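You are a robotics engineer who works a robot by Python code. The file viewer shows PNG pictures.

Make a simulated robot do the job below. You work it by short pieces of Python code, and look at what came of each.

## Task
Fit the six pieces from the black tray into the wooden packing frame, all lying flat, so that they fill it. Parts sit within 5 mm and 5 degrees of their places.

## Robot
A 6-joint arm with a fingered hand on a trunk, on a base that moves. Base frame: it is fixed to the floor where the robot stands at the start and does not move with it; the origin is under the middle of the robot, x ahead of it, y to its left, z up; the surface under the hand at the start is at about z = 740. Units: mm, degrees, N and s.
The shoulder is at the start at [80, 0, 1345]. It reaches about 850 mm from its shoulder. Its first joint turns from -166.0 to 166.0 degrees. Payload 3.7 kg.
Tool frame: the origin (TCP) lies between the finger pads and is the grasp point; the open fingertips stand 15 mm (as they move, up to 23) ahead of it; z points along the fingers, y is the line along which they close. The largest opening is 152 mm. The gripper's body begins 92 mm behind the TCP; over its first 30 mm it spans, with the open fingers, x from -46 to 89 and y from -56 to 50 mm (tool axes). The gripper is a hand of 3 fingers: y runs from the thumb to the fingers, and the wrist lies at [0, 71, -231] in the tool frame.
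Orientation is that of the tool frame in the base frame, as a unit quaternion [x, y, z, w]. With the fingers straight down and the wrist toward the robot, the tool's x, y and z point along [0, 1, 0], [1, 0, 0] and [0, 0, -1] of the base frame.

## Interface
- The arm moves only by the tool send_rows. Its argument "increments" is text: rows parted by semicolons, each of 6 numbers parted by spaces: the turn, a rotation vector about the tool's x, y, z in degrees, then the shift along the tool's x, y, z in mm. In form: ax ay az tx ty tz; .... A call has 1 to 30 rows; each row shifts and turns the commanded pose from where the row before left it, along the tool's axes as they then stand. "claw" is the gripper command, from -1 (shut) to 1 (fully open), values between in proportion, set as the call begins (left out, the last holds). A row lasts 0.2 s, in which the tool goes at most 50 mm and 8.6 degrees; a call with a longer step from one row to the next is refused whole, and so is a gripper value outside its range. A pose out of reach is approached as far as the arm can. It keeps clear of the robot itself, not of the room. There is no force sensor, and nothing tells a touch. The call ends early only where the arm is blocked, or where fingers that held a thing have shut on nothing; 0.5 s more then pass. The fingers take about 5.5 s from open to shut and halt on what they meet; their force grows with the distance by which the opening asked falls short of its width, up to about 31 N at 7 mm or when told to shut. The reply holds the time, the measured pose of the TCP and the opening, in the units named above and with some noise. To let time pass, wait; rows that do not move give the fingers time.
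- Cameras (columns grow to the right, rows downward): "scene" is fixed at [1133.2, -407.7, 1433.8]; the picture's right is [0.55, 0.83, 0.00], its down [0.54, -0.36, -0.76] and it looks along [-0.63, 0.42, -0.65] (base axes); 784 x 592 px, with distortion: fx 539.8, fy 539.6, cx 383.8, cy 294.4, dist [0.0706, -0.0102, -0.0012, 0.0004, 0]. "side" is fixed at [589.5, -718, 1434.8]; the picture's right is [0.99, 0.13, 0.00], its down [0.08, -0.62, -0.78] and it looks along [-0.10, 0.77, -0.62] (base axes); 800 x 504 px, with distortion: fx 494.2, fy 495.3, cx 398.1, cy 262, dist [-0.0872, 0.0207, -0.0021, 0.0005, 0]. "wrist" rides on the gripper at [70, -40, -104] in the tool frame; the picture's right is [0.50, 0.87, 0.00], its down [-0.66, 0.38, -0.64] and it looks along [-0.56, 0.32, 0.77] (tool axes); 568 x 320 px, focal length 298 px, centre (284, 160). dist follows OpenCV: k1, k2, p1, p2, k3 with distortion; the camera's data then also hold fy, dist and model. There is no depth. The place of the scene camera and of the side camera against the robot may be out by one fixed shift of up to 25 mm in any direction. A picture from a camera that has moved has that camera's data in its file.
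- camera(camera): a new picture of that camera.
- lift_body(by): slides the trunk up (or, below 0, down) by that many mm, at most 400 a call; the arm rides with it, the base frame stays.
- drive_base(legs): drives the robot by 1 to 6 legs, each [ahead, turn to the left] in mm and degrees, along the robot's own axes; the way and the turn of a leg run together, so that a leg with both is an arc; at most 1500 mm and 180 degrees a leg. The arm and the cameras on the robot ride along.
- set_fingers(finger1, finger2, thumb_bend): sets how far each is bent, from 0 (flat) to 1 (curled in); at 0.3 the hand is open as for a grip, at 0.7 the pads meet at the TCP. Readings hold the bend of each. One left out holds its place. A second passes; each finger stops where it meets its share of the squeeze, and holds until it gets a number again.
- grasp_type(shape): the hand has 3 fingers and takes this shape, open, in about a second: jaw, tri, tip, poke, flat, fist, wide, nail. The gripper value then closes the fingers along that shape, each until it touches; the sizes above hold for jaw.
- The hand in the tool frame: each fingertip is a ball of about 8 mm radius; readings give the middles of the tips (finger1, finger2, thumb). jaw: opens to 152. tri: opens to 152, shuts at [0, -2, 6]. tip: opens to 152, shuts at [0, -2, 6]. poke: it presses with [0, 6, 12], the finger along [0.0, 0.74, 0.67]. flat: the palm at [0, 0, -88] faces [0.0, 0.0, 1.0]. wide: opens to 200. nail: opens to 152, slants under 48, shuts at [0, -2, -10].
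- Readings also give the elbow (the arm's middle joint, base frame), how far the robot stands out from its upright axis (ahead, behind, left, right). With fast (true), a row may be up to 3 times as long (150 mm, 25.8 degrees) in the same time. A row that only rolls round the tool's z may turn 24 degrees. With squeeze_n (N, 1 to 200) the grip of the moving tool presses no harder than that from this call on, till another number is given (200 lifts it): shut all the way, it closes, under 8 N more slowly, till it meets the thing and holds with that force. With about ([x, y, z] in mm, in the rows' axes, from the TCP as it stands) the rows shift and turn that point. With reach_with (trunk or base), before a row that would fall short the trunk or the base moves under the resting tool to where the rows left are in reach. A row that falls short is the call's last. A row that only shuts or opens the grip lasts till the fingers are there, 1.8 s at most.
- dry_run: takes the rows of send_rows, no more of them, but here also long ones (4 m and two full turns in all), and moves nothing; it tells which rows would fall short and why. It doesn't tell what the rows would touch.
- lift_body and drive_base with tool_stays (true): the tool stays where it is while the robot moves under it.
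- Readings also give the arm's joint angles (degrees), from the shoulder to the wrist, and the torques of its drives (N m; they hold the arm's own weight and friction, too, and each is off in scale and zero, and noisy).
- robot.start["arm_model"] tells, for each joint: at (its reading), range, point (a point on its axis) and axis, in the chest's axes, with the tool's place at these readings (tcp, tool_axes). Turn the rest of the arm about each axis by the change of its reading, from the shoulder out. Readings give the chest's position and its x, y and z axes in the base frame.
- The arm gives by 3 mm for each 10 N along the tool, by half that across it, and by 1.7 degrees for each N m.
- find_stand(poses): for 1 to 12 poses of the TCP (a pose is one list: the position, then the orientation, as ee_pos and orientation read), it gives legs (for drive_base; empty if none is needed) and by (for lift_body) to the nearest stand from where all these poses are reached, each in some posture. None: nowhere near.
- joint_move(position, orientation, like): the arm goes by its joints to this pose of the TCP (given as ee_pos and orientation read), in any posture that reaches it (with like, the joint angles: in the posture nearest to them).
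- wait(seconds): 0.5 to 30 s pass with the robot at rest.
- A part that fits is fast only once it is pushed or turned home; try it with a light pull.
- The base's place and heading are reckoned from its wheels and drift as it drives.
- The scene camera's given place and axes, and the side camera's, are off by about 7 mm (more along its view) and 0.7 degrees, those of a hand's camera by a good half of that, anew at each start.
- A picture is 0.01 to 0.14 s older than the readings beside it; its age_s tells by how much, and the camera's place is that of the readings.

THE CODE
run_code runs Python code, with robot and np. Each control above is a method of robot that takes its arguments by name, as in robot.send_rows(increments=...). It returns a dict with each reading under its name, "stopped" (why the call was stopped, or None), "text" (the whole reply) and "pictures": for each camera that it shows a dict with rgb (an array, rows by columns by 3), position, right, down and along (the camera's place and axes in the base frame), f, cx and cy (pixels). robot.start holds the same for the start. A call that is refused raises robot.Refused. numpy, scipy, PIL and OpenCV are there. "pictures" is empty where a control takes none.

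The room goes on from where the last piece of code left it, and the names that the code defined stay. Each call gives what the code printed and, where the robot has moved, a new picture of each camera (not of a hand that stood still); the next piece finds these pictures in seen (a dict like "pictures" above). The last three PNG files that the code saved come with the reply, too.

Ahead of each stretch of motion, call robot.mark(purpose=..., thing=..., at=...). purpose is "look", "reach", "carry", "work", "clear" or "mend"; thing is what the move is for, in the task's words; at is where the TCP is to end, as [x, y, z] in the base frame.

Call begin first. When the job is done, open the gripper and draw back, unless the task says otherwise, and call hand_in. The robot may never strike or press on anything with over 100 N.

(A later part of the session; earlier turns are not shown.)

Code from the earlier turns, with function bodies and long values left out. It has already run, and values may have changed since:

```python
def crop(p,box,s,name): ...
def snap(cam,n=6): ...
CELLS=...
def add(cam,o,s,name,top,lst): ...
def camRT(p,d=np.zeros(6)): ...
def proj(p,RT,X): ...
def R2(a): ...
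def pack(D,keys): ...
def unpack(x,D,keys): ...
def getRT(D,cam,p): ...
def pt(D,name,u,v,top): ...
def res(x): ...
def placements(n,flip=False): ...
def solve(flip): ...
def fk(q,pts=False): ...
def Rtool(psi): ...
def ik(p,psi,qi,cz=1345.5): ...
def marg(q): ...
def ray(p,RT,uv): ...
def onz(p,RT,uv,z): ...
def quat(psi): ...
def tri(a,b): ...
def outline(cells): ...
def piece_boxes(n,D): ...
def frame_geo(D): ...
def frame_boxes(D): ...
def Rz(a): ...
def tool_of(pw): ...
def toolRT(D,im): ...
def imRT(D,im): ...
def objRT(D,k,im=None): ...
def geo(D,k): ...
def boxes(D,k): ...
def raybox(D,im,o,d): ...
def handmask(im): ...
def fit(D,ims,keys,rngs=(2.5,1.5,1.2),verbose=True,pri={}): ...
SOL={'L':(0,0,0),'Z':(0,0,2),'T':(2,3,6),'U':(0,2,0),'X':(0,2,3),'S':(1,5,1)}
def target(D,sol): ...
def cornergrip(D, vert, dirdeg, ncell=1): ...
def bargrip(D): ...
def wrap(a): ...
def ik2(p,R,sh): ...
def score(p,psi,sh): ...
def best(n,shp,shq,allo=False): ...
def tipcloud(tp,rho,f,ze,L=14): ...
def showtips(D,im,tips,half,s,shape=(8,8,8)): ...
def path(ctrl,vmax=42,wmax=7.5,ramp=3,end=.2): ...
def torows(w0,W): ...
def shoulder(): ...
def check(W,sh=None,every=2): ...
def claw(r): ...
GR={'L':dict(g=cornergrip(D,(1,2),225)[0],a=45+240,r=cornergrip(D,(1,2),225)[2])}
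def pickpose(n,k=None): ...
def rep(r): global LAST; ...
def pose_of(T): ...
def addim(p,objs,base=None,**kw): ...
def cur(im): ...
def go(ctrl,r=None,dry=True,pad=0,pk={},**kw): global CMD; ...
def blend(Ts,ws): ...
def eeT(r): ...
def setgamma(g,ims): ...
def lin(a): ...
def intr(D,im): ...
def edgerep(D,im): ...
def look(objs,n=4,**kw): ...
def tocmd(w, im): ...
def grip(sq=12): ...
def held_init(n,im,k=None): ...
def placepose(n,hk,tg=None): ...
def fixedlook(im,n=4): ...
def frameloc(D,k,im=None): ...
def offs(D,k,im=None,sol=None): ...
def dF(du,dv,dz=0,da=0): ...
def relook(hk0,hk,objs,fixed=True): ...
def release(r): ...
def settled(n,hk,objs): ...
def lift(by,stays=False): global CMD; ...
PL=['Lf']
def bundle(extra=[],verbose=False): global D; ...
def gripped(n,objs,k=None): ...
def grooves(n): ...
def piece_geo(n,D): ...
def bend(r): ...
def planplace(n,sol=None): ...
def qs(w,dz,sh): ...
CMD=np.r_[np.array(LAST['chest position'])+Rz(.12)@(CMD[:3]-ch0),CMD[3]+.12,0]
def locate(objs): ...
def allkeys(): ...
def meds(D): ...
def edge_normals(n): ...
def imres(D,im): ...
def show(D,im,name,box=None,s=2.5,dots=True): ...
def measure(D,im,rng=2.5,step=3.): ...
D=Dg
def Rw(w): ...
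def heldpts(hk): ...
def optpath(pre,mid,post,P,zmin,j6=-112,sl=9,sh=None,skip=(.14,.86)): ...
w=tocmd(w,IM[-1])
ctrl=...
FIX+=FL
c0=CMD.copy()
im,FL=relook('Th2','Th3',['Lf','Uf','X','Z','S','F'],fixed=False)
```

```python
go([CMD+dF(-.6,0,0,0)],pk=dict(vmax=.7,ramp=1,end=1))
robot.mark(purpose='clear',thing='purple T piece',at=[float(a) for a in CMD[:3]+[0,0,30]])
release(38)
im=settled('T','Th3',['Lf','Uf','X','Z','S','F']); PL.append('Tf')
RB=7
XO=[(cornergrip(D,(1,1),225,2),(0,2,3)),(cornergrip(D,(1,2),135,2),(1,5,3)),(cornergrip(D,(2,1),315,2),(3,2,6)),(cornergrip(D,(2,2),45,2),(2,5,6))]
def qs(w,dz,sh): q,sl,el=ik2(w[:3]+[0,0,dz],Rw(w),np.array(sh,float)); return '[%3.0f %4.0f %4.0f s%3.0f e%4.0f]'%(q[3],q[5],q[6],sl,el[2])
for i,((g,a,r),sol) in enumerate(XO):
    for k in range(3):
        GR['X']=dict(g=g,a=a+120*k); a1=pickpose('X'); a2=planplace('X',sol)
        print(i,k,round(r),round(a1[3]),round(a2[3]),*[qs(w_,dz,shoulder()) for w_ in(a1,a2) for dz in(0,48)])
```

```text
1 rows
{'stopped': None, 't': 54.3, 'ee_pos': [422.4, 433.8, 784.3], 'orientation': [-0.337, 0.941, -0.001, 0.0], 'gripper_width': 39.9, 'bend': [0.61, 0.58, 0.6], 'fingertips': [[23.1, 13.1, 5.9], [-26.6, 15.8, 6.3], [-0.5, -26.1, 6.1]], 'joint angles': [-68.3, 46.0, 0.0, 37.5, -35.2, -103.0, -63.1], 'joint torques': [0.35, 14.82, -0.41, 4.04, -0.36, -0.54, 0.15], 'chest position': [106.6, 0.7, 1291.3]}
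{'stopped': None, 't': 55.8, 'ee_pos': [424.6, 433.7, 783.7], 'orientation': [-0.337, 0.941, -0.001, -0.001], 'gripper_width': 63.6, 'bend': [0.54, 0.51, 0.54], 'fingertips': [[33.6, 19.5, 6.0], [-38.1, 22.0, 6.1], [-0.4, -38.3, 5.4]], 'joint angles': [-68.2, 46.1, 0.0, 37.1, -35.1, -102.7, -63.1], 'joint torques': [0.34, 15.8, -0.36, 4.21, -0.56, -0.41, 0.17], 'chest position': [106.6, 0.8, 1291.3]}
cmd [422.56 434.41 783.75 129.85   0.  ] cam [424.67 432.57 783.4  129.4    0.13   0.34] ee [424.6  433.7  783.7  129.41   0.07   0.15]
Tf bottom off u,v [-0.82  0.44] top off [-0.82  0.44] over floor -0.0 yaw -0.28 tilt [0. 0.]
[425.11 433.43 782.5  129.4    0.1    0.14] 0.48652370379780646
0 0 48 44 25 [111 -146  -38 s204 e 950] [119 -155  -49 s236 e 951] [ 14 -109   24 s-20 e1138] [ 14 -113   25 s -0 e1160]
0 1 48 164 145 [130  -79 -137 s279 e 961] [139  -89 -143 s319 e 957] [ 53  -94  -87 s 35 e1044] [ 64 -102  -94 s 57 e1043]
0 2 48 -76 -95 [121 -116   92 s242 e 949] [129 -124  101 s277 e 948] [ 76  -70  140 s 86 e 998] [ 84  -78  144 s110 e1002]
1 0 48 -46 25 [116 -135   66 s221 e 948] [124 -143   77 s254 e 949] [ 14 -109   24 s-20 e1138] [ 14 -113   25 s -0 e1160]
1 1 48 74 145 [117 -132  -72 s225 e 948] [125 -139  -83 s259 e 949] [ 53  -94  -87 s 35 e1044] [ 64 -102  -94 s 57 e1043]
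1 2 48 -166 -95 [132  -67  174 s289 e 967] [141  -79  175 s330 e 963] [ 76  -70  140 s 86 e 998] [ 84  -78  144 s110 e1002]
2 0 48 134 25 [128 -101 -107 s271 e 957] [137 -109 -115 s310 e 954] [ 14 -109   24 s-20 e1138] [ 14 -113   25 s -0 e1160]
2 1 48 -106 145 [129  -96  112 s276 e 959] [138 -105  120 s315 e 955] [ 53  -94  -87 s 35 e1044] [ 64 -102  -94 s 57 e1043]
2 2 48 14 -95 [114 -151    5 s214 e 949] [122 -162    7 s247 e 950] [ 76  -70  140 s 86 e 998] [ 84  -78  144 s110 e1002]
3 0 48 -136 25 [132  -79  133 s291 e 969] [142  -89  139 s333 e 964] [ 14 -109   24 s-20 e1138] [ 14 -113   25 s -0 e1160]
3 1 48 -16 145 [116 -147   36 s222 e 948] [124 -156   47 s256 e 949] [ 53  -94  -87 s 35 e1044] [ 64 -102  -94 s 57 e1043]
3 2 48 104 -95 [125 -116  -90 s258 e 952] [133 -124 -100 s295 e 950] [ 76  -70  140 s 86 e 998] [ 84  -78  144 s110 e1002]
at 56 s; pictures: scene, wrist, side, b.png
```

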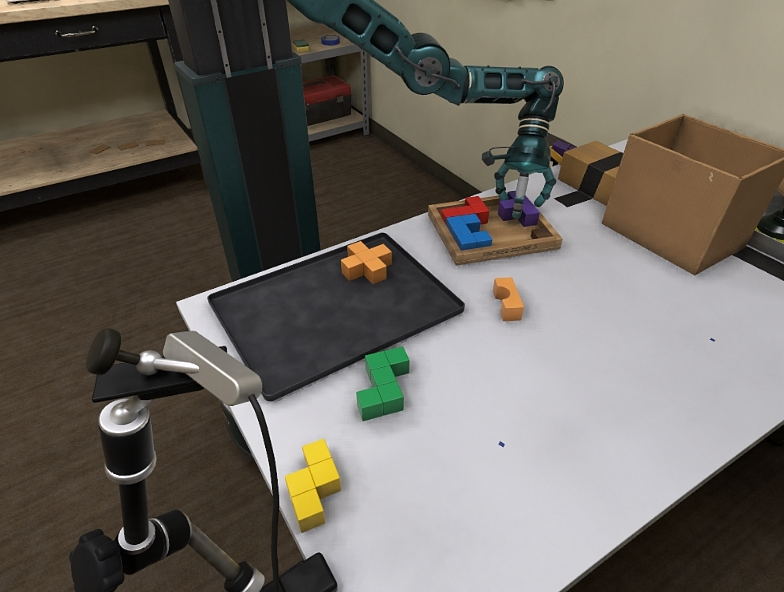

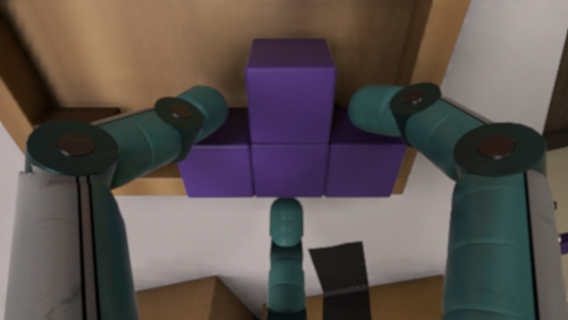

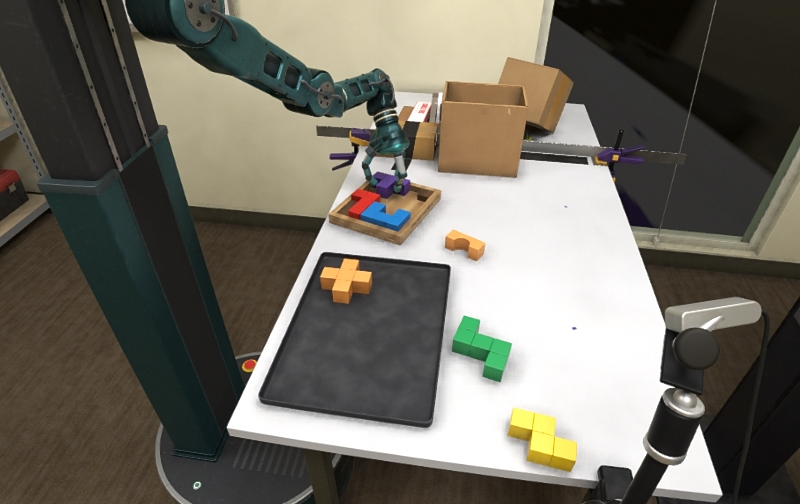

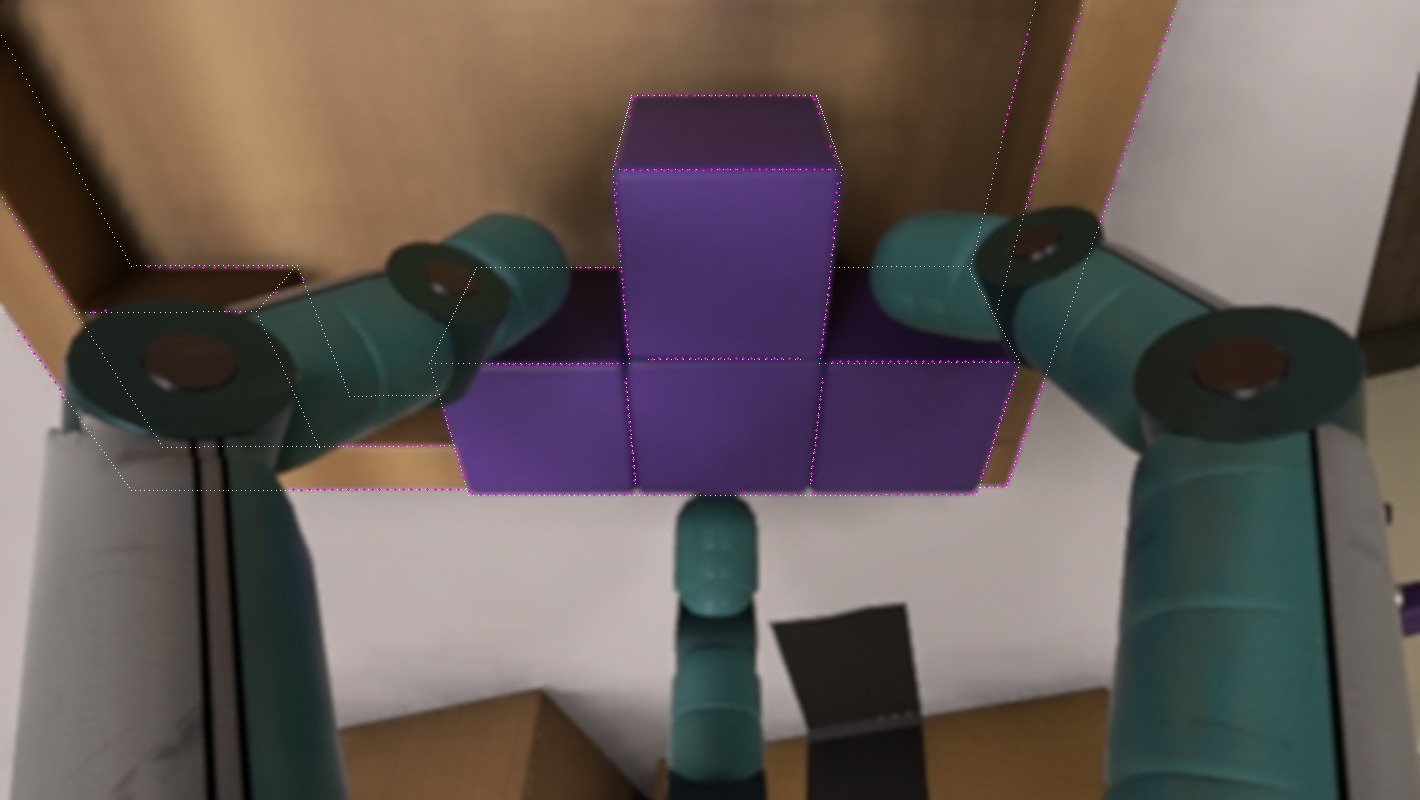

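```python
RB=7.3; g,a,r=cornergrip(D,(1,1),225,2); GR['X']=dict(g=g,a=a+120,r=r)
w=pickpose('X'); print(w)
TIPS=np.array([[52,30,15],[-52,30,15],[0,-60,15.]])
c0=CMD.copy()
ctrl=optpath([c0,c0+[0,0,34,0,0]],[[420,330,825,145,0],[410,200,825,158,0]],[w+[0,10,44,0,0],w+[0,0,28,0,0]],TIPS,805,j6=-112,skip=(.25,.8))
print(np.array(ctrl)); W=path([CMD]+ctrl,vmax=38,ramp=4,end=.18); check(W,every=1)
assert all(x[2]>c0[2]+17 or np.linalg.norm(x[:2]-c0[:2])<3.5 for x in W[:6])
robot.mark(purpose='reach',thing='orange X piece',at=[float(a) for a in w[:3]])
go(ctrl,r=60,pk=dict(vmax=38,ramp=4,end=.18))
OB=['Lf','Uf','Tf','X','Z','S','F']
im=locate(OB); FIX+=fixedlook(im); bundle(); show(D,im,'a.png'); print(pickpose('X'),cur(im))
```

```text
[402.4   59.6  778.67 163.54   0.  ]
[[422.56 434.41 817.75 129.85   0.  ]
 [443.31 343.25 822.12 145.69   0.7 ]
 [425.45 196.28 824.98 157.18   0.32]
 [402.4   69.6  822.67 163.54   0.  ]
 [402.4   59.6  806.67 163.54   0.  ]]
[423. 434. 790. 130.   0.] [ -69.   44.   42.  -36. -105.  -65.] slack 18 marg 10 elbow [ 283.  247. 1072.]
[424. 429. 804. 131.   0.] [ -68.   42.   49.  -37. -109.  -69.] slack 29 marg 6 elbow [ 281.  238. 1062.]
[428. 412. 816. 134.   0.] [ -67.   38.   61.  -39. -112.  -77.] slack 51 marg 3 elbow [ 277.  218. 1042.]
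[434. 384. 820. 139.   0.] [ -66.   31.   73.  -42. -112.  -86.] slack 80 marg 3 elbow [ 272.  190. 1018.]
[438. 347. 822. 144.   1.] [ -63.   25.   86.  -43. -111.  -96.] slack 114 marg 4 elbow [264. 156. 995.]
[438. 310. 823. 148.   1.] [ -61.   18.   96.  -43. -110. -103.] slack 147 marg 5 elbow [254. 124. 978.]
[435. 273. 823. 151.   1.] [ -59.   12.  105.  -43. -109. -110.] slack 179 marg 6 elbow [242.  93. 965.]
[430. 236. 824. 154.   0.] [ -56.    7.  113.  -42. -107. -115.] slack 209 marg 8 elbow [228.  63. 956.]
[425. 200. 824. 156.   0.] [ -53.    1.  120.  -40. -105. -120.] slack 237 marg 10 elbow [212.  34. 951.]
[419. 163. 824. 159.   0.] [ -48.   -4.  126.  -38. -102. -125.] slack 263 marg 13 elbow [192.   7. 948.]
[413. 127. 824. 161.   0.] [ -43.  -10.  131.  -35.  -98. -130.] slack 285 marg 16 elbow [169. -16. 949.]
[408.  98. 822. 162.   0.] [ -38.  -14.  134.  -32.  -94. -134.] slack 299 marg 13 elbow [147. -30. 952.]
[404.  77. 817. 163.   0.] [ -33.  -17.  136.  -29.  -90. -138.] slack 305 marg 11 elbow [129. -36. 955.]
[403.  64. 811. 163.   0.] [ -29.  -19.  136.  -28.  -86. -140.] slack 305 marg 11 elbow [117. -38. 958.]
[402.  60. 807. 164.   0.] [ -28.  -20.  135.  -27.  -85. -140.] slack 303 marg 12 elbow [112. -39. 959.]
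[402.  60. 807. 164.   0.] [ -28.  -20.  135.  -27.  -85. -140.] slack 303 marg 12 elbow [112. -39. 959.]
15 rows
{'stopped': None, 't': 59.3, 'ee_pos': [401.1, 59.3, 807.6], 'orientation': [-0.596, 0.803, 0.0, -0.001], 'gripper_width': 102.2, 'bend': [0.43, 0.42, 0.43], 'fingertips': [[51.6, 30.4, 5.8], [-52.6, 29.4, 6.2], [-0.2, -60.4, 6.3]], 'joint angles': [-28.5, -19.9, 0.0, 135.2, -27.4, -85.4, -139.9], 'joint torques': [-0.32, 1.74, -0.27, 5.41, -0.53, 0.25, 0.31], 'chest position': [106.5, 0.5, 1291.3]}
cmd [402.4   59.6  806.67 163.54   0.  ] cam [402.15  59.91 807.92 163.23   0.09   0.18] ee [401.1   59.3  807.6  163.17  -0.07   0.09]
p21 [ 0.29  0.05  0.93 -0.25 -0.11  0.01] 0.43755629624503856
{'wrist': array([-1.92, -0.76, -0.87,  0.62,  0.02, -0.16]), 'Kwrist': array([-0.09, -0.17,  0.11,  0.09]), 'c': array([34.05]), 'e': array([0.81]), 'h': array([33.07]), 'zt': array([742.53]), 'F': array([430.81, 351.14, -20.13]), 'Fd': array([171.74, 205.48,  13.43,  26.71]), 'Ff': array([ 9.44, 26.6 , 34.  , 67.97, 34.04, 34.07]), 'p21': array([ 0.22,  0.17,  1.05, -0.27, -0.06,  0.05])}
Lf bottom off u,v [-0.76 -0.51] top off [-0.76 -0.51] over floor 0.0 yaw -0.11 tilt [0. 0.]
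Uf bottom off u,v [ 0.21 -0.36] top off [ 0.21 -0.36] over floor 0.0 yaw -0.32 tilt [0. 0.]
Tf bottom off u,v [-0.84  0.38] top off [-0.84  0.38] over floor 0.0 yaw -0.27 tilt [0. 0.]
[402.36  59.71 778.98 163.53   0.  ] [402.73  59.72 808.35 163.27   0.14   0.32]
at 59 s; pictures: scene, wrist, side, a.png
```

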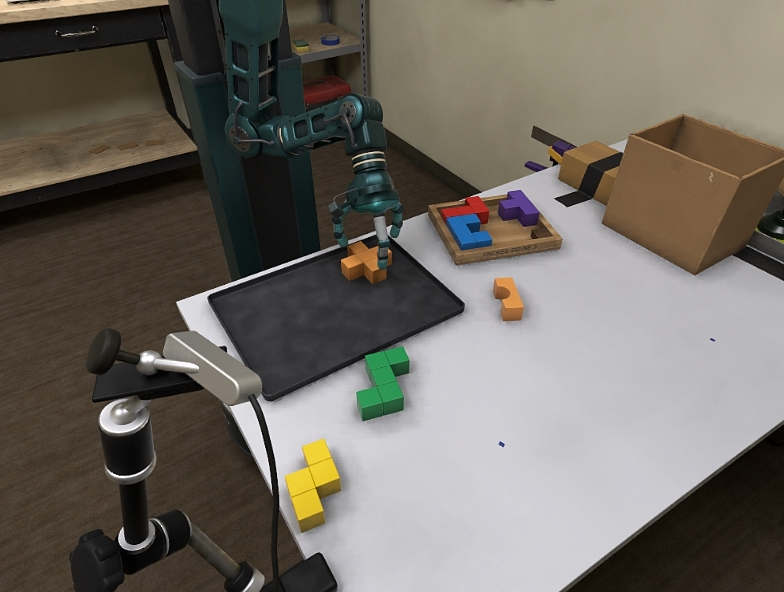

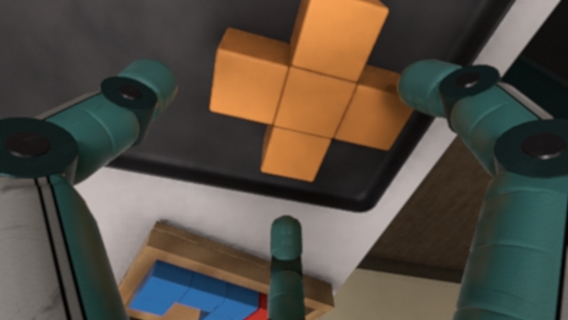

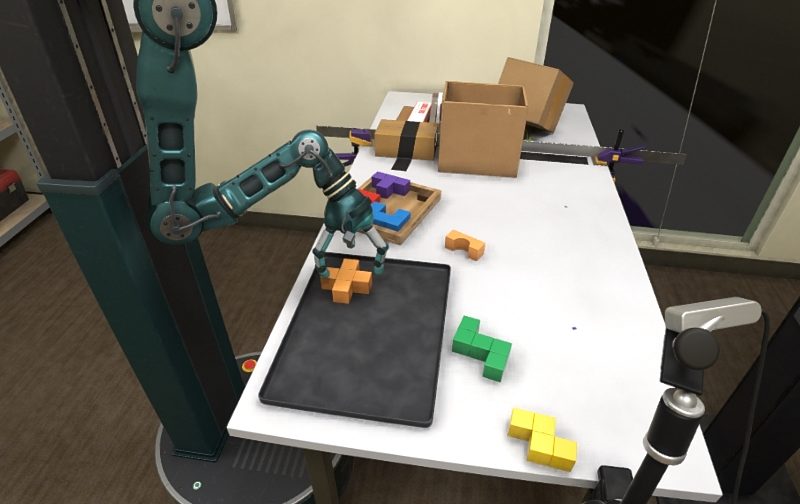

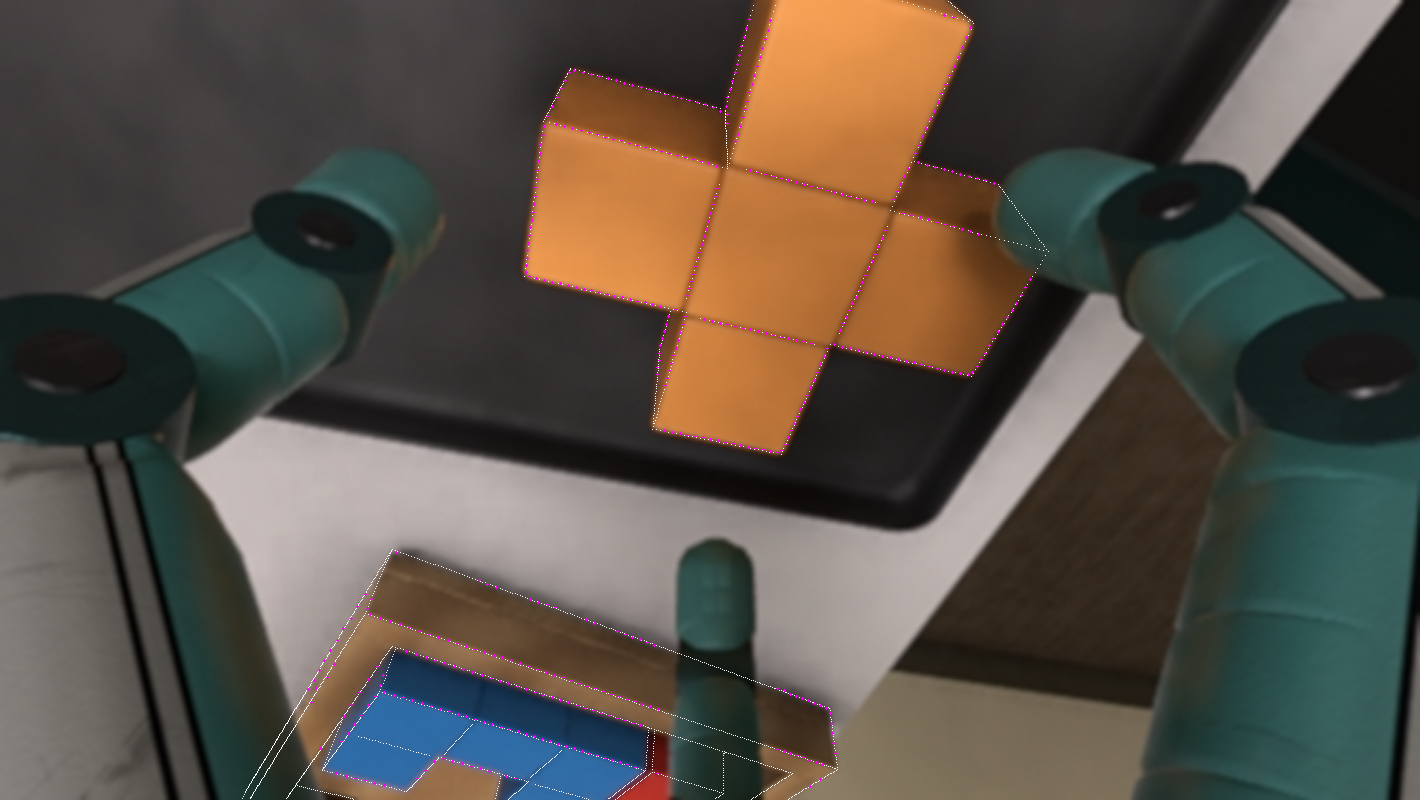

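```python
w=tocmd(pickpose('X'),im)+[0,0,1,0,0]
go([w+[0,0,14,0,0],w],pk=dict(vmax=12,ramp=2,end=.3))
grip(12)
im=gripped('X',['Z','S','F','Lf','Uf','Tf'])
```

```text
5 rows
{'stopped': None, 't': 60.8, 'ee_pos': [401.0, 60.0, 780.2], 'orientation': [-0.601, 0.799, -0.002, -0.002], 'gripper_width': 102.2, 'bend': [0.43, 0.42, 0.43], 'fingertips': [[51.6, 30.4, 5.8], [-52.6, 29.4, 6.2], [-0.2, -60.4, 6.3]], 'joint angles': [-28.1, -21.3, 0.0, 129.7, -27.5, -79.0, -137.5], 'joint torques': [-0.15, 0.5, -0.84, 5.41, -0.47, 0.35, 0.22], 'chest position': [106.6, 0.5, 1291.3]}
{'stopped': None, 't': 62.6, 'ee_pos': [400.9, 60.0, 780.0], 'orientation': [-0.599, 0.801, -0.001, -0.002], 'gripper_width': 77.9, 'bend': [0.5, 0.49, 0.5], 'fingertips': [[40.2, 23.2, 5.8], [-41.3, 23.7, 5.7], [0.3, -47.3, 5.5]], 'joint angles': [-28.1, -21.3, 0.0, 129.7, -27.5, -79.0, -137.4], 'joint torques': [-0.11, 1.05, -0.58, 6.0, -0.57, 0.25, 0.19], 'chest position': [106.6, 0.5, 1291.3]}
cmd [402.03  59.58 778.31 163.8    0.  ] cam [402.45  58.73 779.07 163.78   0.14   0.28] ee [400.9   60.   780.   163.58  -0.05   0.25]
[-75.36  43.92 -75.08  -0.2    0.     0.  ] -> [-75.17  43.32 -74.67  -0.35   0.29  -0.53] [ 0.1  -0.04  0.34 -0.27  0.04  0.03] 0.4997787358612639
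at 63 s; pictures: scene, wrist, side, a.png
```

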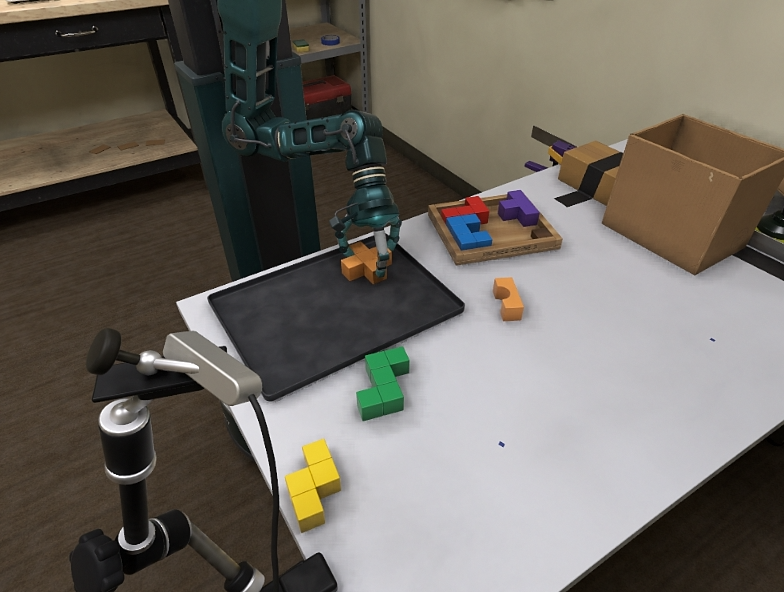

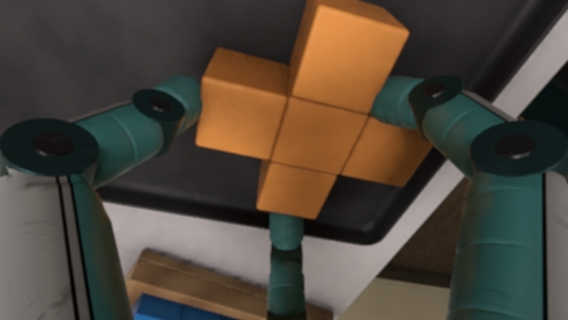

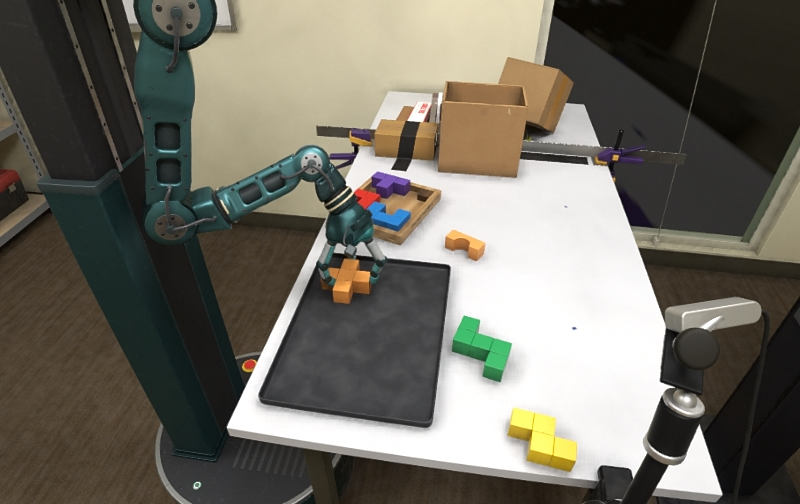

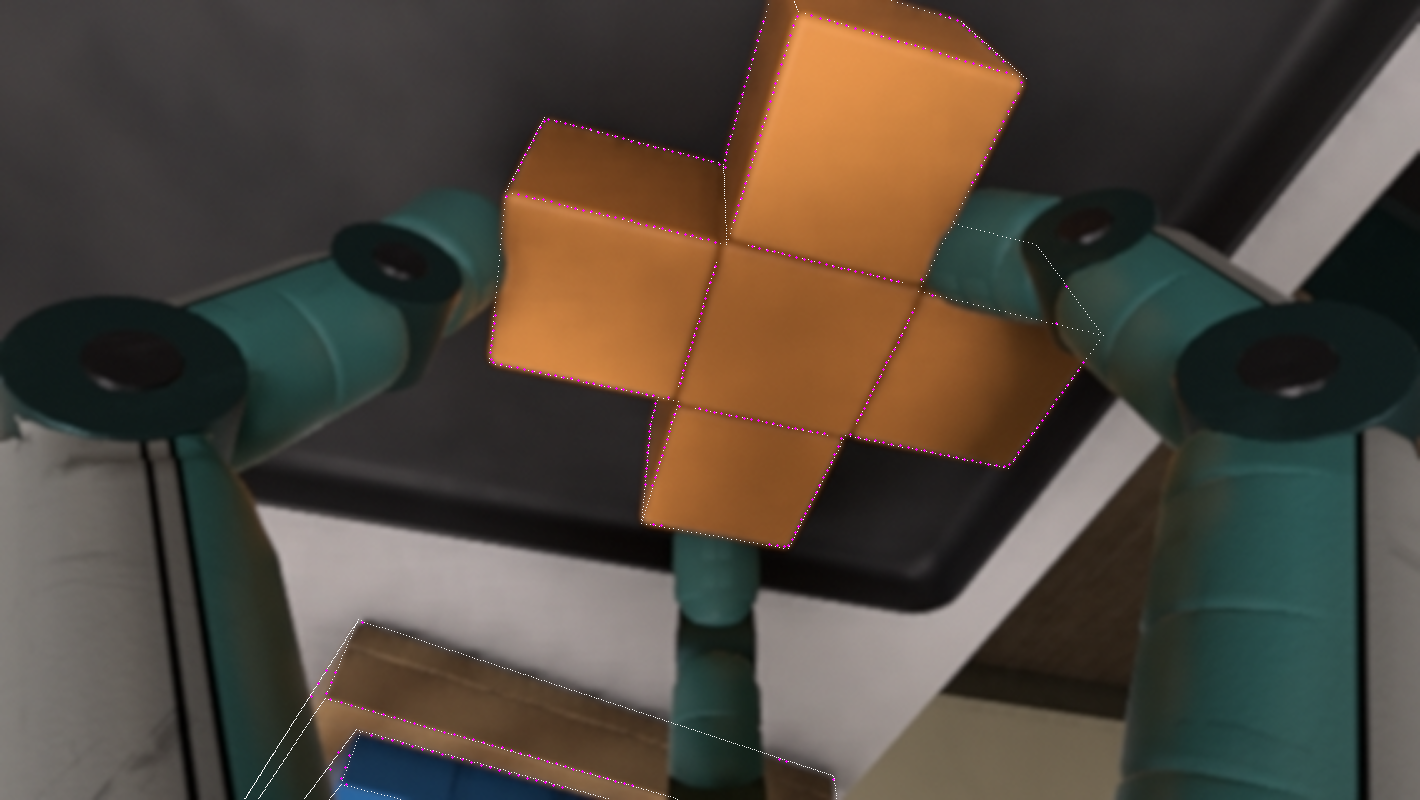

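```python
w=placepose('X','Xh0')+[-.9,.2,-.3,.3,0]; print(w)
robot.mark(purpose='carry',thing='orange X piece',at=[float(a) for a in w[:3]])
c0=CMD.copy(); ctrl=[c0+[0,0,42,0,0],c0+[20,70,59,-3,0],w+[-14,-50,52,3,0],w+[0,0,50,0,0],w+[0,0,39,0,0]]
check(path([CMD]+ctrl,vmax=34,ramp=4,end=.16))
go(ctrl,pk=dict(vmax=34,ramp=4,end=.16))
OB=['Lf','Uf','Tf','Z','S','F']
im,FL=relook('Xh0','Xh1',OB)
FIX+=FL; bundle(); offs(D,'Xh1',im)
```

```text
[492.78 392.94 785.17 144.84   0.  ]
[402.  60. 783. 164.   0.] [ -28.  -21.  131.  -27.  -80. -138.] slack 283 marg 16 elbow [106. -42. 961.]
[405.  69. 812. 163.   0.] [ -30.  -19.  135.  -28.  -87. -139.] slack 304 marg 12 elbow [122. -37. 957.]
[419. 119. 833. 161.   0.] [ -41.   -9.  133.  -34.  -99. -133.] slack 292 marg 14 elbow [171. -12. 949.]
[436. 182. 837. 158.   0.] [ -49.    1.  123.  -39. -105. -126.] slack 250 marg 10 elbow [214.  31. 951.]
[453. 245. 837. 154.   0.] [ -54.   11.  110.  -41. -107. -118.] slack 199 marg 8 elbow [245.  81. 963.]
[469. 307. 837. 150.   0.] [ -57.   21.   94.  -42. -108. -109.] slack 142 marg 7 elbow [272. 132. 986.]
[485. 363. 836. 147.   0.] [ -59.   31.   77.  -42. -106. -100.] slack 89 marg 9 elbow [ 293.  179. 1018.]
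[492. 391. 829. 145.   0.] [ -60.   37.   65.  -41. -102.  -94.] slack 58 marg 13 elbow [ 303.  204. 1041.]
[493. 393. 824. 145.   0.] [ -60.   37.   63.  -41. -101.  -93.] slack 55 marg 14 elbow [ 304.  205. 1042.]
16 rows
{'stopped': None, 't': 66.1, 'ee_pos': [493.1, 393.1, 825.9], 'orientation': [-0.459, 0.889, -0.001, 0.0], 'gripper_width': 77.6, 'bend': [0.5, 0.49, 0.5], 'fingertips': [[40.2, 23.2, 5.8], [-41.3, 23.7, 5.7], [0.3, -47.3, 5.5]], 'joint angles': [-59.8, 37.5, 0.0, 63.0, -40.8, -101.5, -92.9], 'joint torques': [0.45, 15.08, -0.36, 5.14, -0.64, 0.0, 0.26], 'chest position': [106.6, 0.9, 1291.3]}
cmd [492.78 392.94 824.17 144.84   0.  ] cam [493.88 391.29 824.89 144.63   0.08   0.04] ee [493.1  393.1  825.9  144.62   0.1    0.05]
Xh1 bottom off u,v [ 1.96 -0.9 ] top off [ 1.95 -1.2 ] over floor 39.2 yaw 0.05 tilt [0.02 0.51]
Xh1 bottom off u,v [ 1.95 -0.95] top off [ 1.94 -1.29] over floor 39.2 yaw 0.01 tilt [0.02 0.59]
Xh1 [-75.24  43.18 -74.63  -0.44   0.43  -0.7 ] p23 [ 0.58 -0.97 -0.07 -0.22 -0.13 -0.08] tool [495.05 391.29 824.8  144.51   0.29   0.13]
{'wrist': array([-1.96, -0.81, -0.91,  0.65,  0.02, -0.17]), 'Kwrist': array([-0.08, -0.21,  0.1 ,  0.08]), 'c': array([34.03]), 'e': array([0.8]), 'h': array([33.06]), 'zt': array([742.48]), 'F': array([430.85, 351.22, -20.12]), 'Fd': array([171.75, 205.51,  13.43,  26.67]), 'Ff': array([ 9.41, 26.56, 34.01, 67.92, 34.05, 34.08]), 'p23': array([ 0.46, -0.84, -0.11, -0.14, -0.13, -0.07])}
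Lf bottom off u,v [-0.75 -0.56] top off [-0.75 -0.56] over floor -0.0 yaw -0.15 tilt [0. 0.]
Uf bottom off u,v [ 0.23 -0.41] top off [ 0.23 -0.41] over floor -0.0 yaw -0.32 tilt [0. 0.]
Tf bottom off u,v [-0.88  0.38] top off [-0.88  0.38] over floor -0.0 yaw -0.26 tilt [0. 0.]
Xh1 bottom off u,v [ 1.98 -0.98] top off [ 1.99 -1.34] over floor 39.2 yaw 0.02 tilt [-0.    0.63]
at 66 s; pictures: scene, wrist, side, a.png
```

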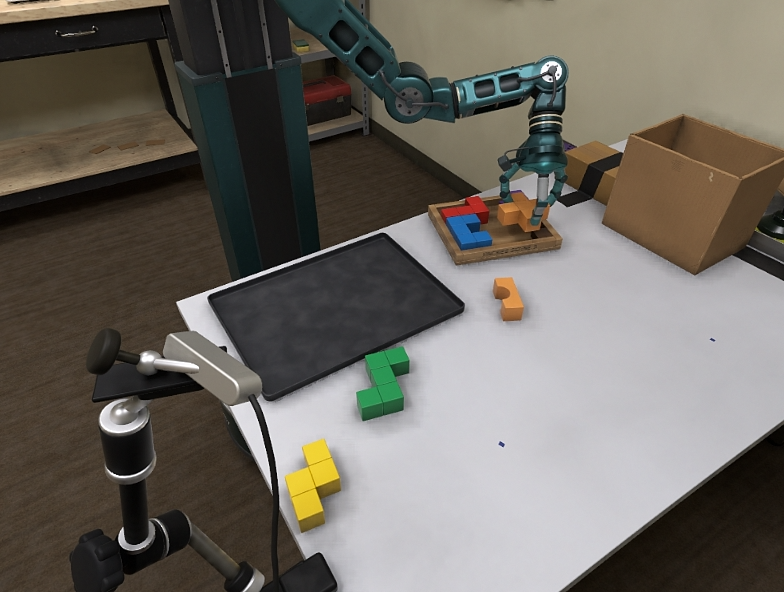

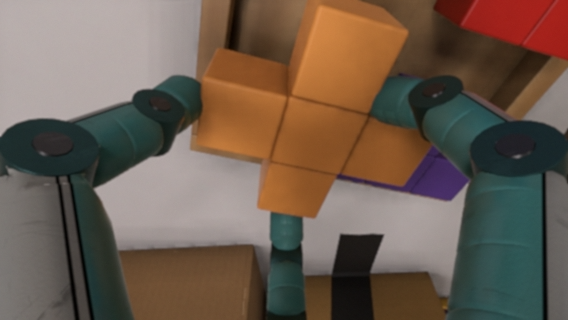

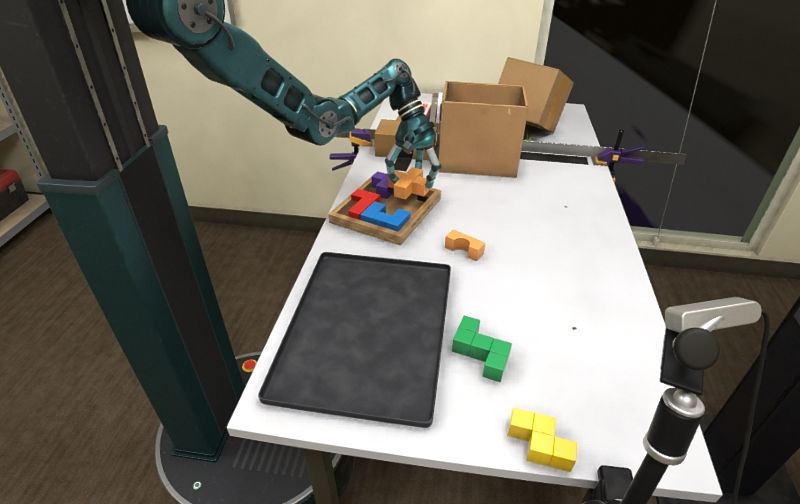

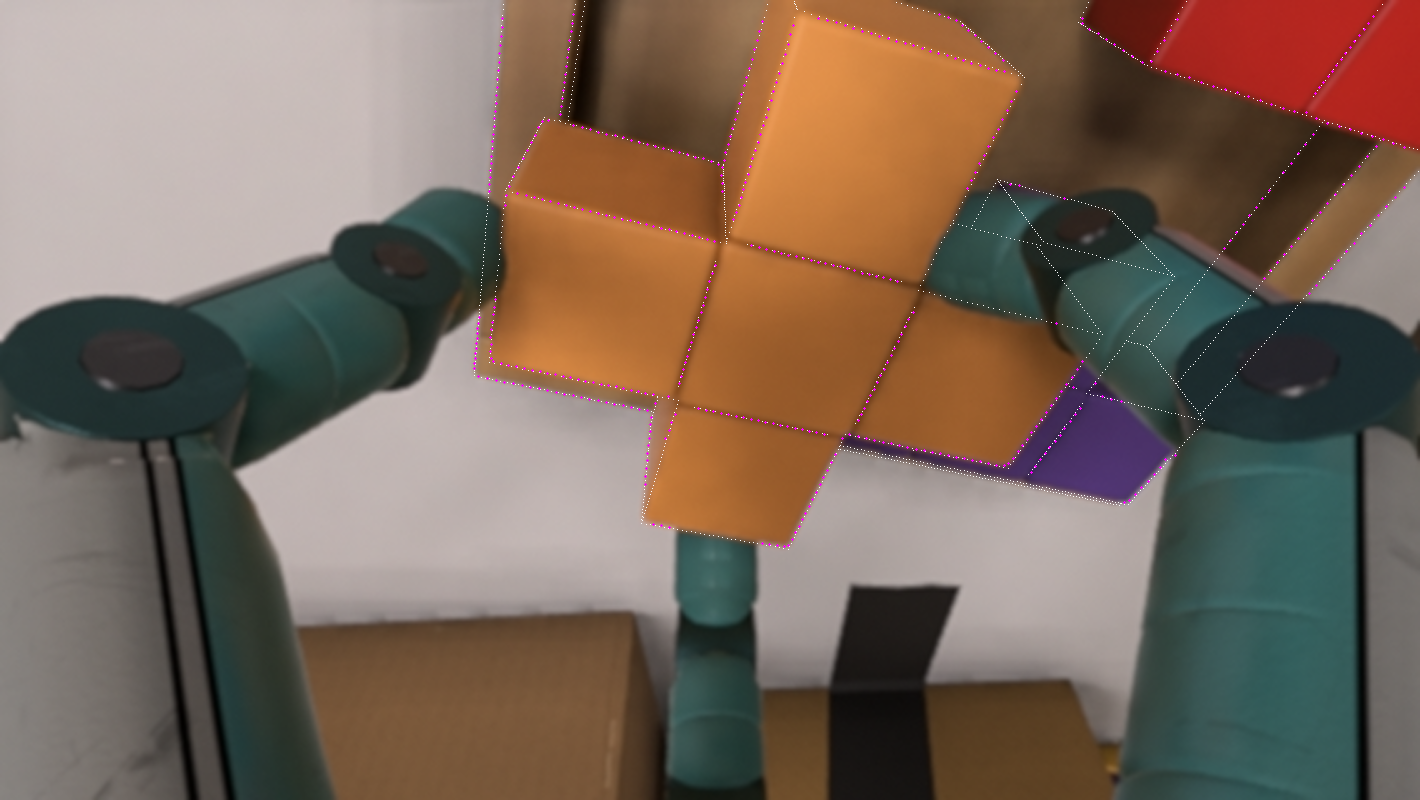

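```python
def offv(k,im):
    n=k[0]; R,t=frameloc(D,k,im); kk,a,b=SOL[n]; c=D['c'][0]; cm=(np.mean(CELLS[n],0)+.5)*c
    goal=np.array([a-2.5,b-3.])*c+R2(90*kk)@cm; bot=R@np.r_[cm,-D['h'][0]]+t
    return np.r_[bot[:2]-goal,bot[2]-D['Ff'][0],wrap(np.degrees(np.arctan2(R[1,0],R[0,0]))-90*kk)]
c0=CMD.copy()
go([c0+dF(-2.1,.8,-17)],pk=dict(vmax=5.5,ramp=2,end=.4))
im,FL=relook('Xh1','Xh2',OB,fixed=False)
o_=offv('Xh2',im)
assert -1.6<o_[0]<.9 and -1.5<o_[1]<.9
c0=CMD.copy()
go([c0+dF(0,0,-8),c0+dF(.3-o_[0],.5-o_[1],-o_[2]+.1,-o_[3])],pk=dict(vmax=5.5,ramp=2,end=.4))
im,FL=relook('Xh2','Xh3',OB,fixed=False)
```

```text
5 rows
{'stopped': None, 't': 67.6, 'ee_pos': [492.0, 393.6, 807.2], 'orientation': [-0.459, 0.888, -0.001, 0.0], 'gripper_width': 77.6, 'bend': [0.5, 0.49, 0.5], 'fingertips': [[40.2, 23.2, 5.8], [-41.3, 23.7, 5.7], [0.3, -47.3, 5.5]], 'joint angles': [-60.0, 37.7, 0.0, 59.1, -40.3, -98.7, -90.2], 'joint torques': [0.82, 15.26, -1.13, 5.71, -0.72, -0.17, 0.15], 'chest position': [106.7, 0.7, 1291.3]}
cmd [491.08 394.42 807.17 144.84   0.  ] cam [491.94 393.38 808.86 144.73   0.1   -0.02] ee [492.   393.6  807.2  144.67   0.1    0.05]
Xh2 bottom off u,v [0.05 0.76] top off [-0.    0.45] over floor 22.4 yaw 0.12 tilt [0.09 0.53]
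Xh2 [-75.3   43.09 -74.6   -0.45   0.29  -0.63] p24 [ 0.81  0.14  0.27 -0.17 -0.1  -0.03] tool [493.83 393.79 807.93 144.6    0.23   0.09]
6 rows
{'stopped': None, 't': 69.4, 'ee_pos': [493.3, 391.7, 785.1], 'orientation': [-0.459, 0.888, -0.001, -0.001], 'gripper_width': 77.6, 'bend': [0.5, 0.49, 0.5], 'fingertips': [[40.2, 23.2, 5.8], [-41.3, 23.7, 5.7], [0.3, -47.3, 5.5]], 'joint angles': [-60.0, 38.0, 0.0, 53.5, -40.0, -94.8, -86.9], 'joint torques': [0.37, 13.69, -0.91, 4.37, -0.47, 0.03, 0.26], 'chest position': [106.4, 0.5, 1291.4]}
cmd [491.23 394.09 784.85 144.72   0.  ] cam [493.43 392.09 784.91 144.68   0.12   0.09] ee [493.3  391.7  785.1  144.67   0.05   0.15]
Xh3 bottom off u,v [-0.17 -0.26] top off [-0.13 -0.37] over floor 0.0 yaw 0.17 tilt [-0.06  0.18]
Xh3 [-75.22  43.04 -74.53  -0.26   0.32  -0.18] p25 [-0.5   0.35  0.34 -0.05 -0.17  0.02] tool [493.38 392.94 785.27 144.58   0.22   0.02]
at 69 s; pictures: scene, wrist, side, a.png
```

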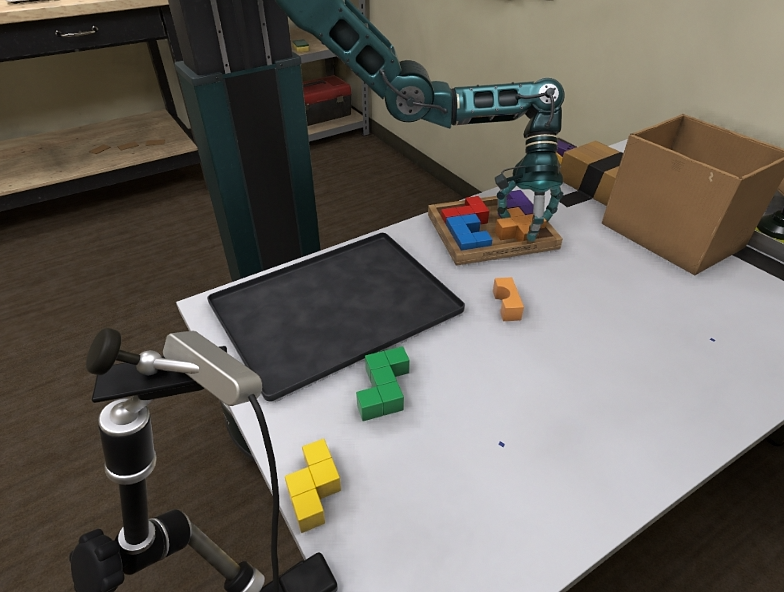

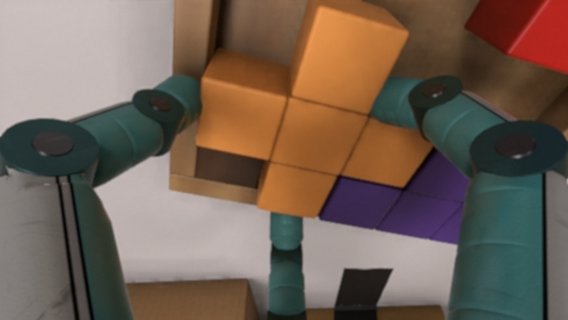

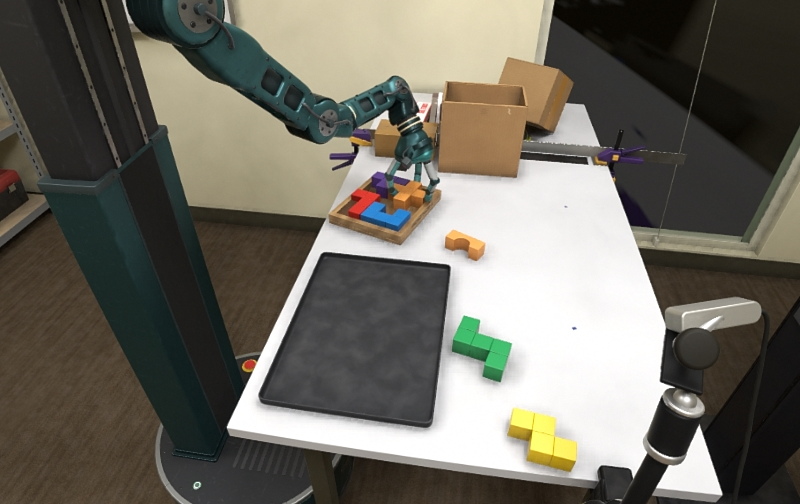

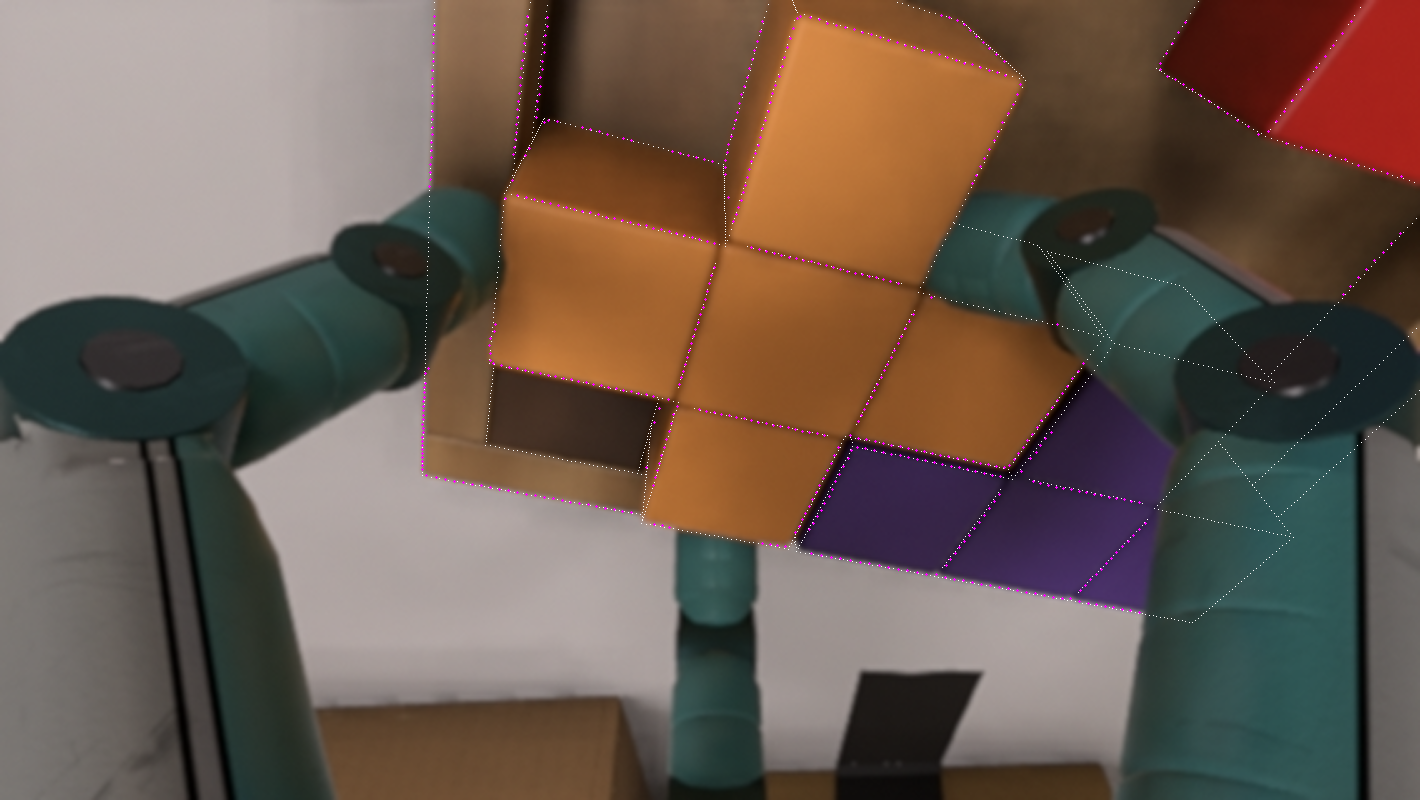

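```python
go([CMD+dF(.3,1.1,0,0)],pk=dict(vmax=.7,ramp=1,end=1))
robot.mark(purpose='clear',thing='orange X piece',at=[float(a) for a in CMD[:3]+[0,0,30]])
release(55)
im=settled('X','Xh3',OB); PL.append('Xf')
RB=7.3
for v,a0 in[((2,1),225),((1,2),45)]:
    g,a,r=cornergrip(D,v,a0)
    for k in range(3):
        GR['Z']=dict(g=g,a=a+120*k); a1=pickpose('Z'); a2=planplace('Z')
        print(v,k,round(r),round(a1[3]),round(a2[3]),*[qs(w_,dz,shoulder()) for w_ in(a1,a2) for dz in(0,48)])
for v,a0 in[((1,1),225)]:
    g,a,r=cornergrip(D,v,a0); GR['S']=dict(g=g,a=a+120); a1=pickpose('S'); a2=planplace('S'); print(a1,a2)
    for dzt in (-70,-85,-100):
        for dl in (0,5,7,9):
            print(dzt,dl,*[qs(w_,dz,shoulder()+[0,0,dzt]) for w_ in(a1+[0,0,0,dl,0],a2) for dz in(0,48)])
```

```text
2 rows
{'stopped': None, 't': 70.3, 'ee_pos': [493.2, 391.7, 785.3], 'orientation': [-0.459, 0.888, -0.001, 0.0], 'gripper_width': 77.5, 'bend': [0.5, 0.49, 0.5], 'fingertips': [[40.2, 23.2, 5.8], [-41.3, 23.7, 5.7], [0.3, -47.3, 5.5]], 'joint angles': [-60.0, 38.0, 0.0, 53.8, -40.0, -94.9, -86.9], 'joint torques': [0.45, 13.56, -0.48, 5.41, -0.52, -0.19, 0.18], 'chest position': [106.5, 0.5, 1291.3]}
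{'stopped': None, 't': 71.4, 'ee_pos': [493.2, 391.8, 784.9], 'orientation': [-0.459, 0.888, -0.001, 0.0], 'gripper_width': 93.9, 'bend': [0.45, 0.45, 0.45], 'fingertips': [[47.3, 28.0, 6.0], [-48.0, 28.0, 6.3], [0.0, -54.9, 5.9]], 'joint angles': [-60.0, 37.9, 0.0, 53.8, -39.9, -94.8, -86.9], 'joint torques': [0.46, 14.23, -0.36, 4.99, -0.67, -0.18, 0.22], 'chest position': [106.6, 0.6, 1291.3]}
cmd [491.89 395.02 784.85 144.72   0.  ] cam [493.37 392.19 784.67 144.66   0.07  -0.01] ee [493.2  391.8  784.9  144.67   0.1    0.05]
Xf bottom off u,v [-0.23 -0.31] top off [-0.23 -0.31] over floor -0.0 yaw 0.17 tilt [0. 0.]
[493.28 393.09 785.11 144.56   0.2   -0.06] 0.41743173754732155
(2, 1) 0 28 29 25 [ 14 -104  -36 s-37 e1138] [ 14 -108  -37 s-17 e1159] [ 53 -126   34 s 35 e1045] [ 64 -136   40 s 56 e1044]
(2, 1) 1 28 149 145 [ 69  -61 -155 s 70 e1007] [ 78  -70 -158 s 93 e1009] [ 74 -105  -89 s 82 e1001] [ 83 -112  -96 s106 e1005]
(2, 1) 2 28 -91 -95 [ 14  -86   63 s -4 e1130] [ 41 -101   75 s 17 e1091] [ 93  -74  146 s138 e 969] [101  -83  150 s165 e 974]
(1, 2) 0 28 -151 -155 [ 83  -75  133 s108 e 981] [ 92  -83  138 s133 e 985] [ 92  -78 -136 s134 e 971] [100  -87 -140 s160 e 976]
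(1, 2) 1 28 -31 -35 [ 30 -117   19 s  6 e1092] [ 48 -131   24 s 27 e1074] [ 79 -100   98 s 95 e 992] [ 87 -107  105 s120 e 996]
(1, 2) 2 28 89 85 [ 69  -95  -96 s 70 e1007] [ 79 -103 -102 s 94 e1009] [ 52 -128  -23 s 33 e1047] [ 63 -139  -27 s 55 e1045]
[ 760.6  -254.64  775.55  154.69    0.  ] [ 459.12  318.87  783.96 -125.12    0.  ]
-70 0 [ 34  -48 -178 s 10 e1050] [ 47  -60 -178 s 25 e1044] [111  -84  175 s202 e 897] [116  -94  175 s224 e 906]
-70 5 [ 34  -48  174 s  9 e1050] [ 47  -60  175 s 25 e1044] [111  -84  175 s202 e 897] [116  -94  175 s224 e 906]
-70 7 [ 34  -48  171 s  9 e1051] [ 47  -60  173 s 25 e1045] [111  -84  175 s202 e 897] [116  -94  175 s224 e 906]
-70 9 [ 33  -48  168 s  9 e1052] [ 46  -60  170 s 24 e1045] [111  -84  175 s202 e 897] [116  -94  175 s224 e 906]
-85 0 [ 39  -52 -178 s 15 e1031] [ 49  -63 -178 s 29 e1030] [113  -87  175 s209 e 884] [118  -97  175 s230 e 895]
-85 5 [ 39  -52  175 s 15 e1031] [ 49  -63  175 s 29 e1031] [113  -87  175 s209 e 884] [118  -97  175 s230 e 895]
-85 7 [ 39  -52  172 s 14 e1031] [ 49  -63  173 s 29 e1031] [113  -87  175 s209 e 884] [118  -97  175 s230 e 895]
-85 9 [ 38  -53  169 s 14 e1032] [ 49  -63  171 s 29 e1031] [113  -87  175 s209 e 884] [118  -97  175 s230 e 895]
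-100 0 [ 43  -56 -178 s 20 e1014] [ 52  -66 -178 s 33 e1018] [115  -90  175 s216 e 872] [119 -100  176 s236 e 884]
-100 5 [ 43  -56  175 s 20 e1014] [ 52  -66  176 s 33 e1018] [115  -90  175 s216 e 872] [119 -100  176 s236 e 884]
-100 7 [ 43  -56  172 s 19 e1014] [ 52  -66  173 s 33 e1018] [115  -90  175 s216 e 872] [119 -100  176 s236 e 884]
-100 9 [ 42  -56  170 s 19 e1015] [ 51  -66  171 s 32 e1019] [115  -90  175 s216 e 872] [119 -100  176 s236 e 884]
at 71 s; pictures: scene, wrist, side, b.png
```

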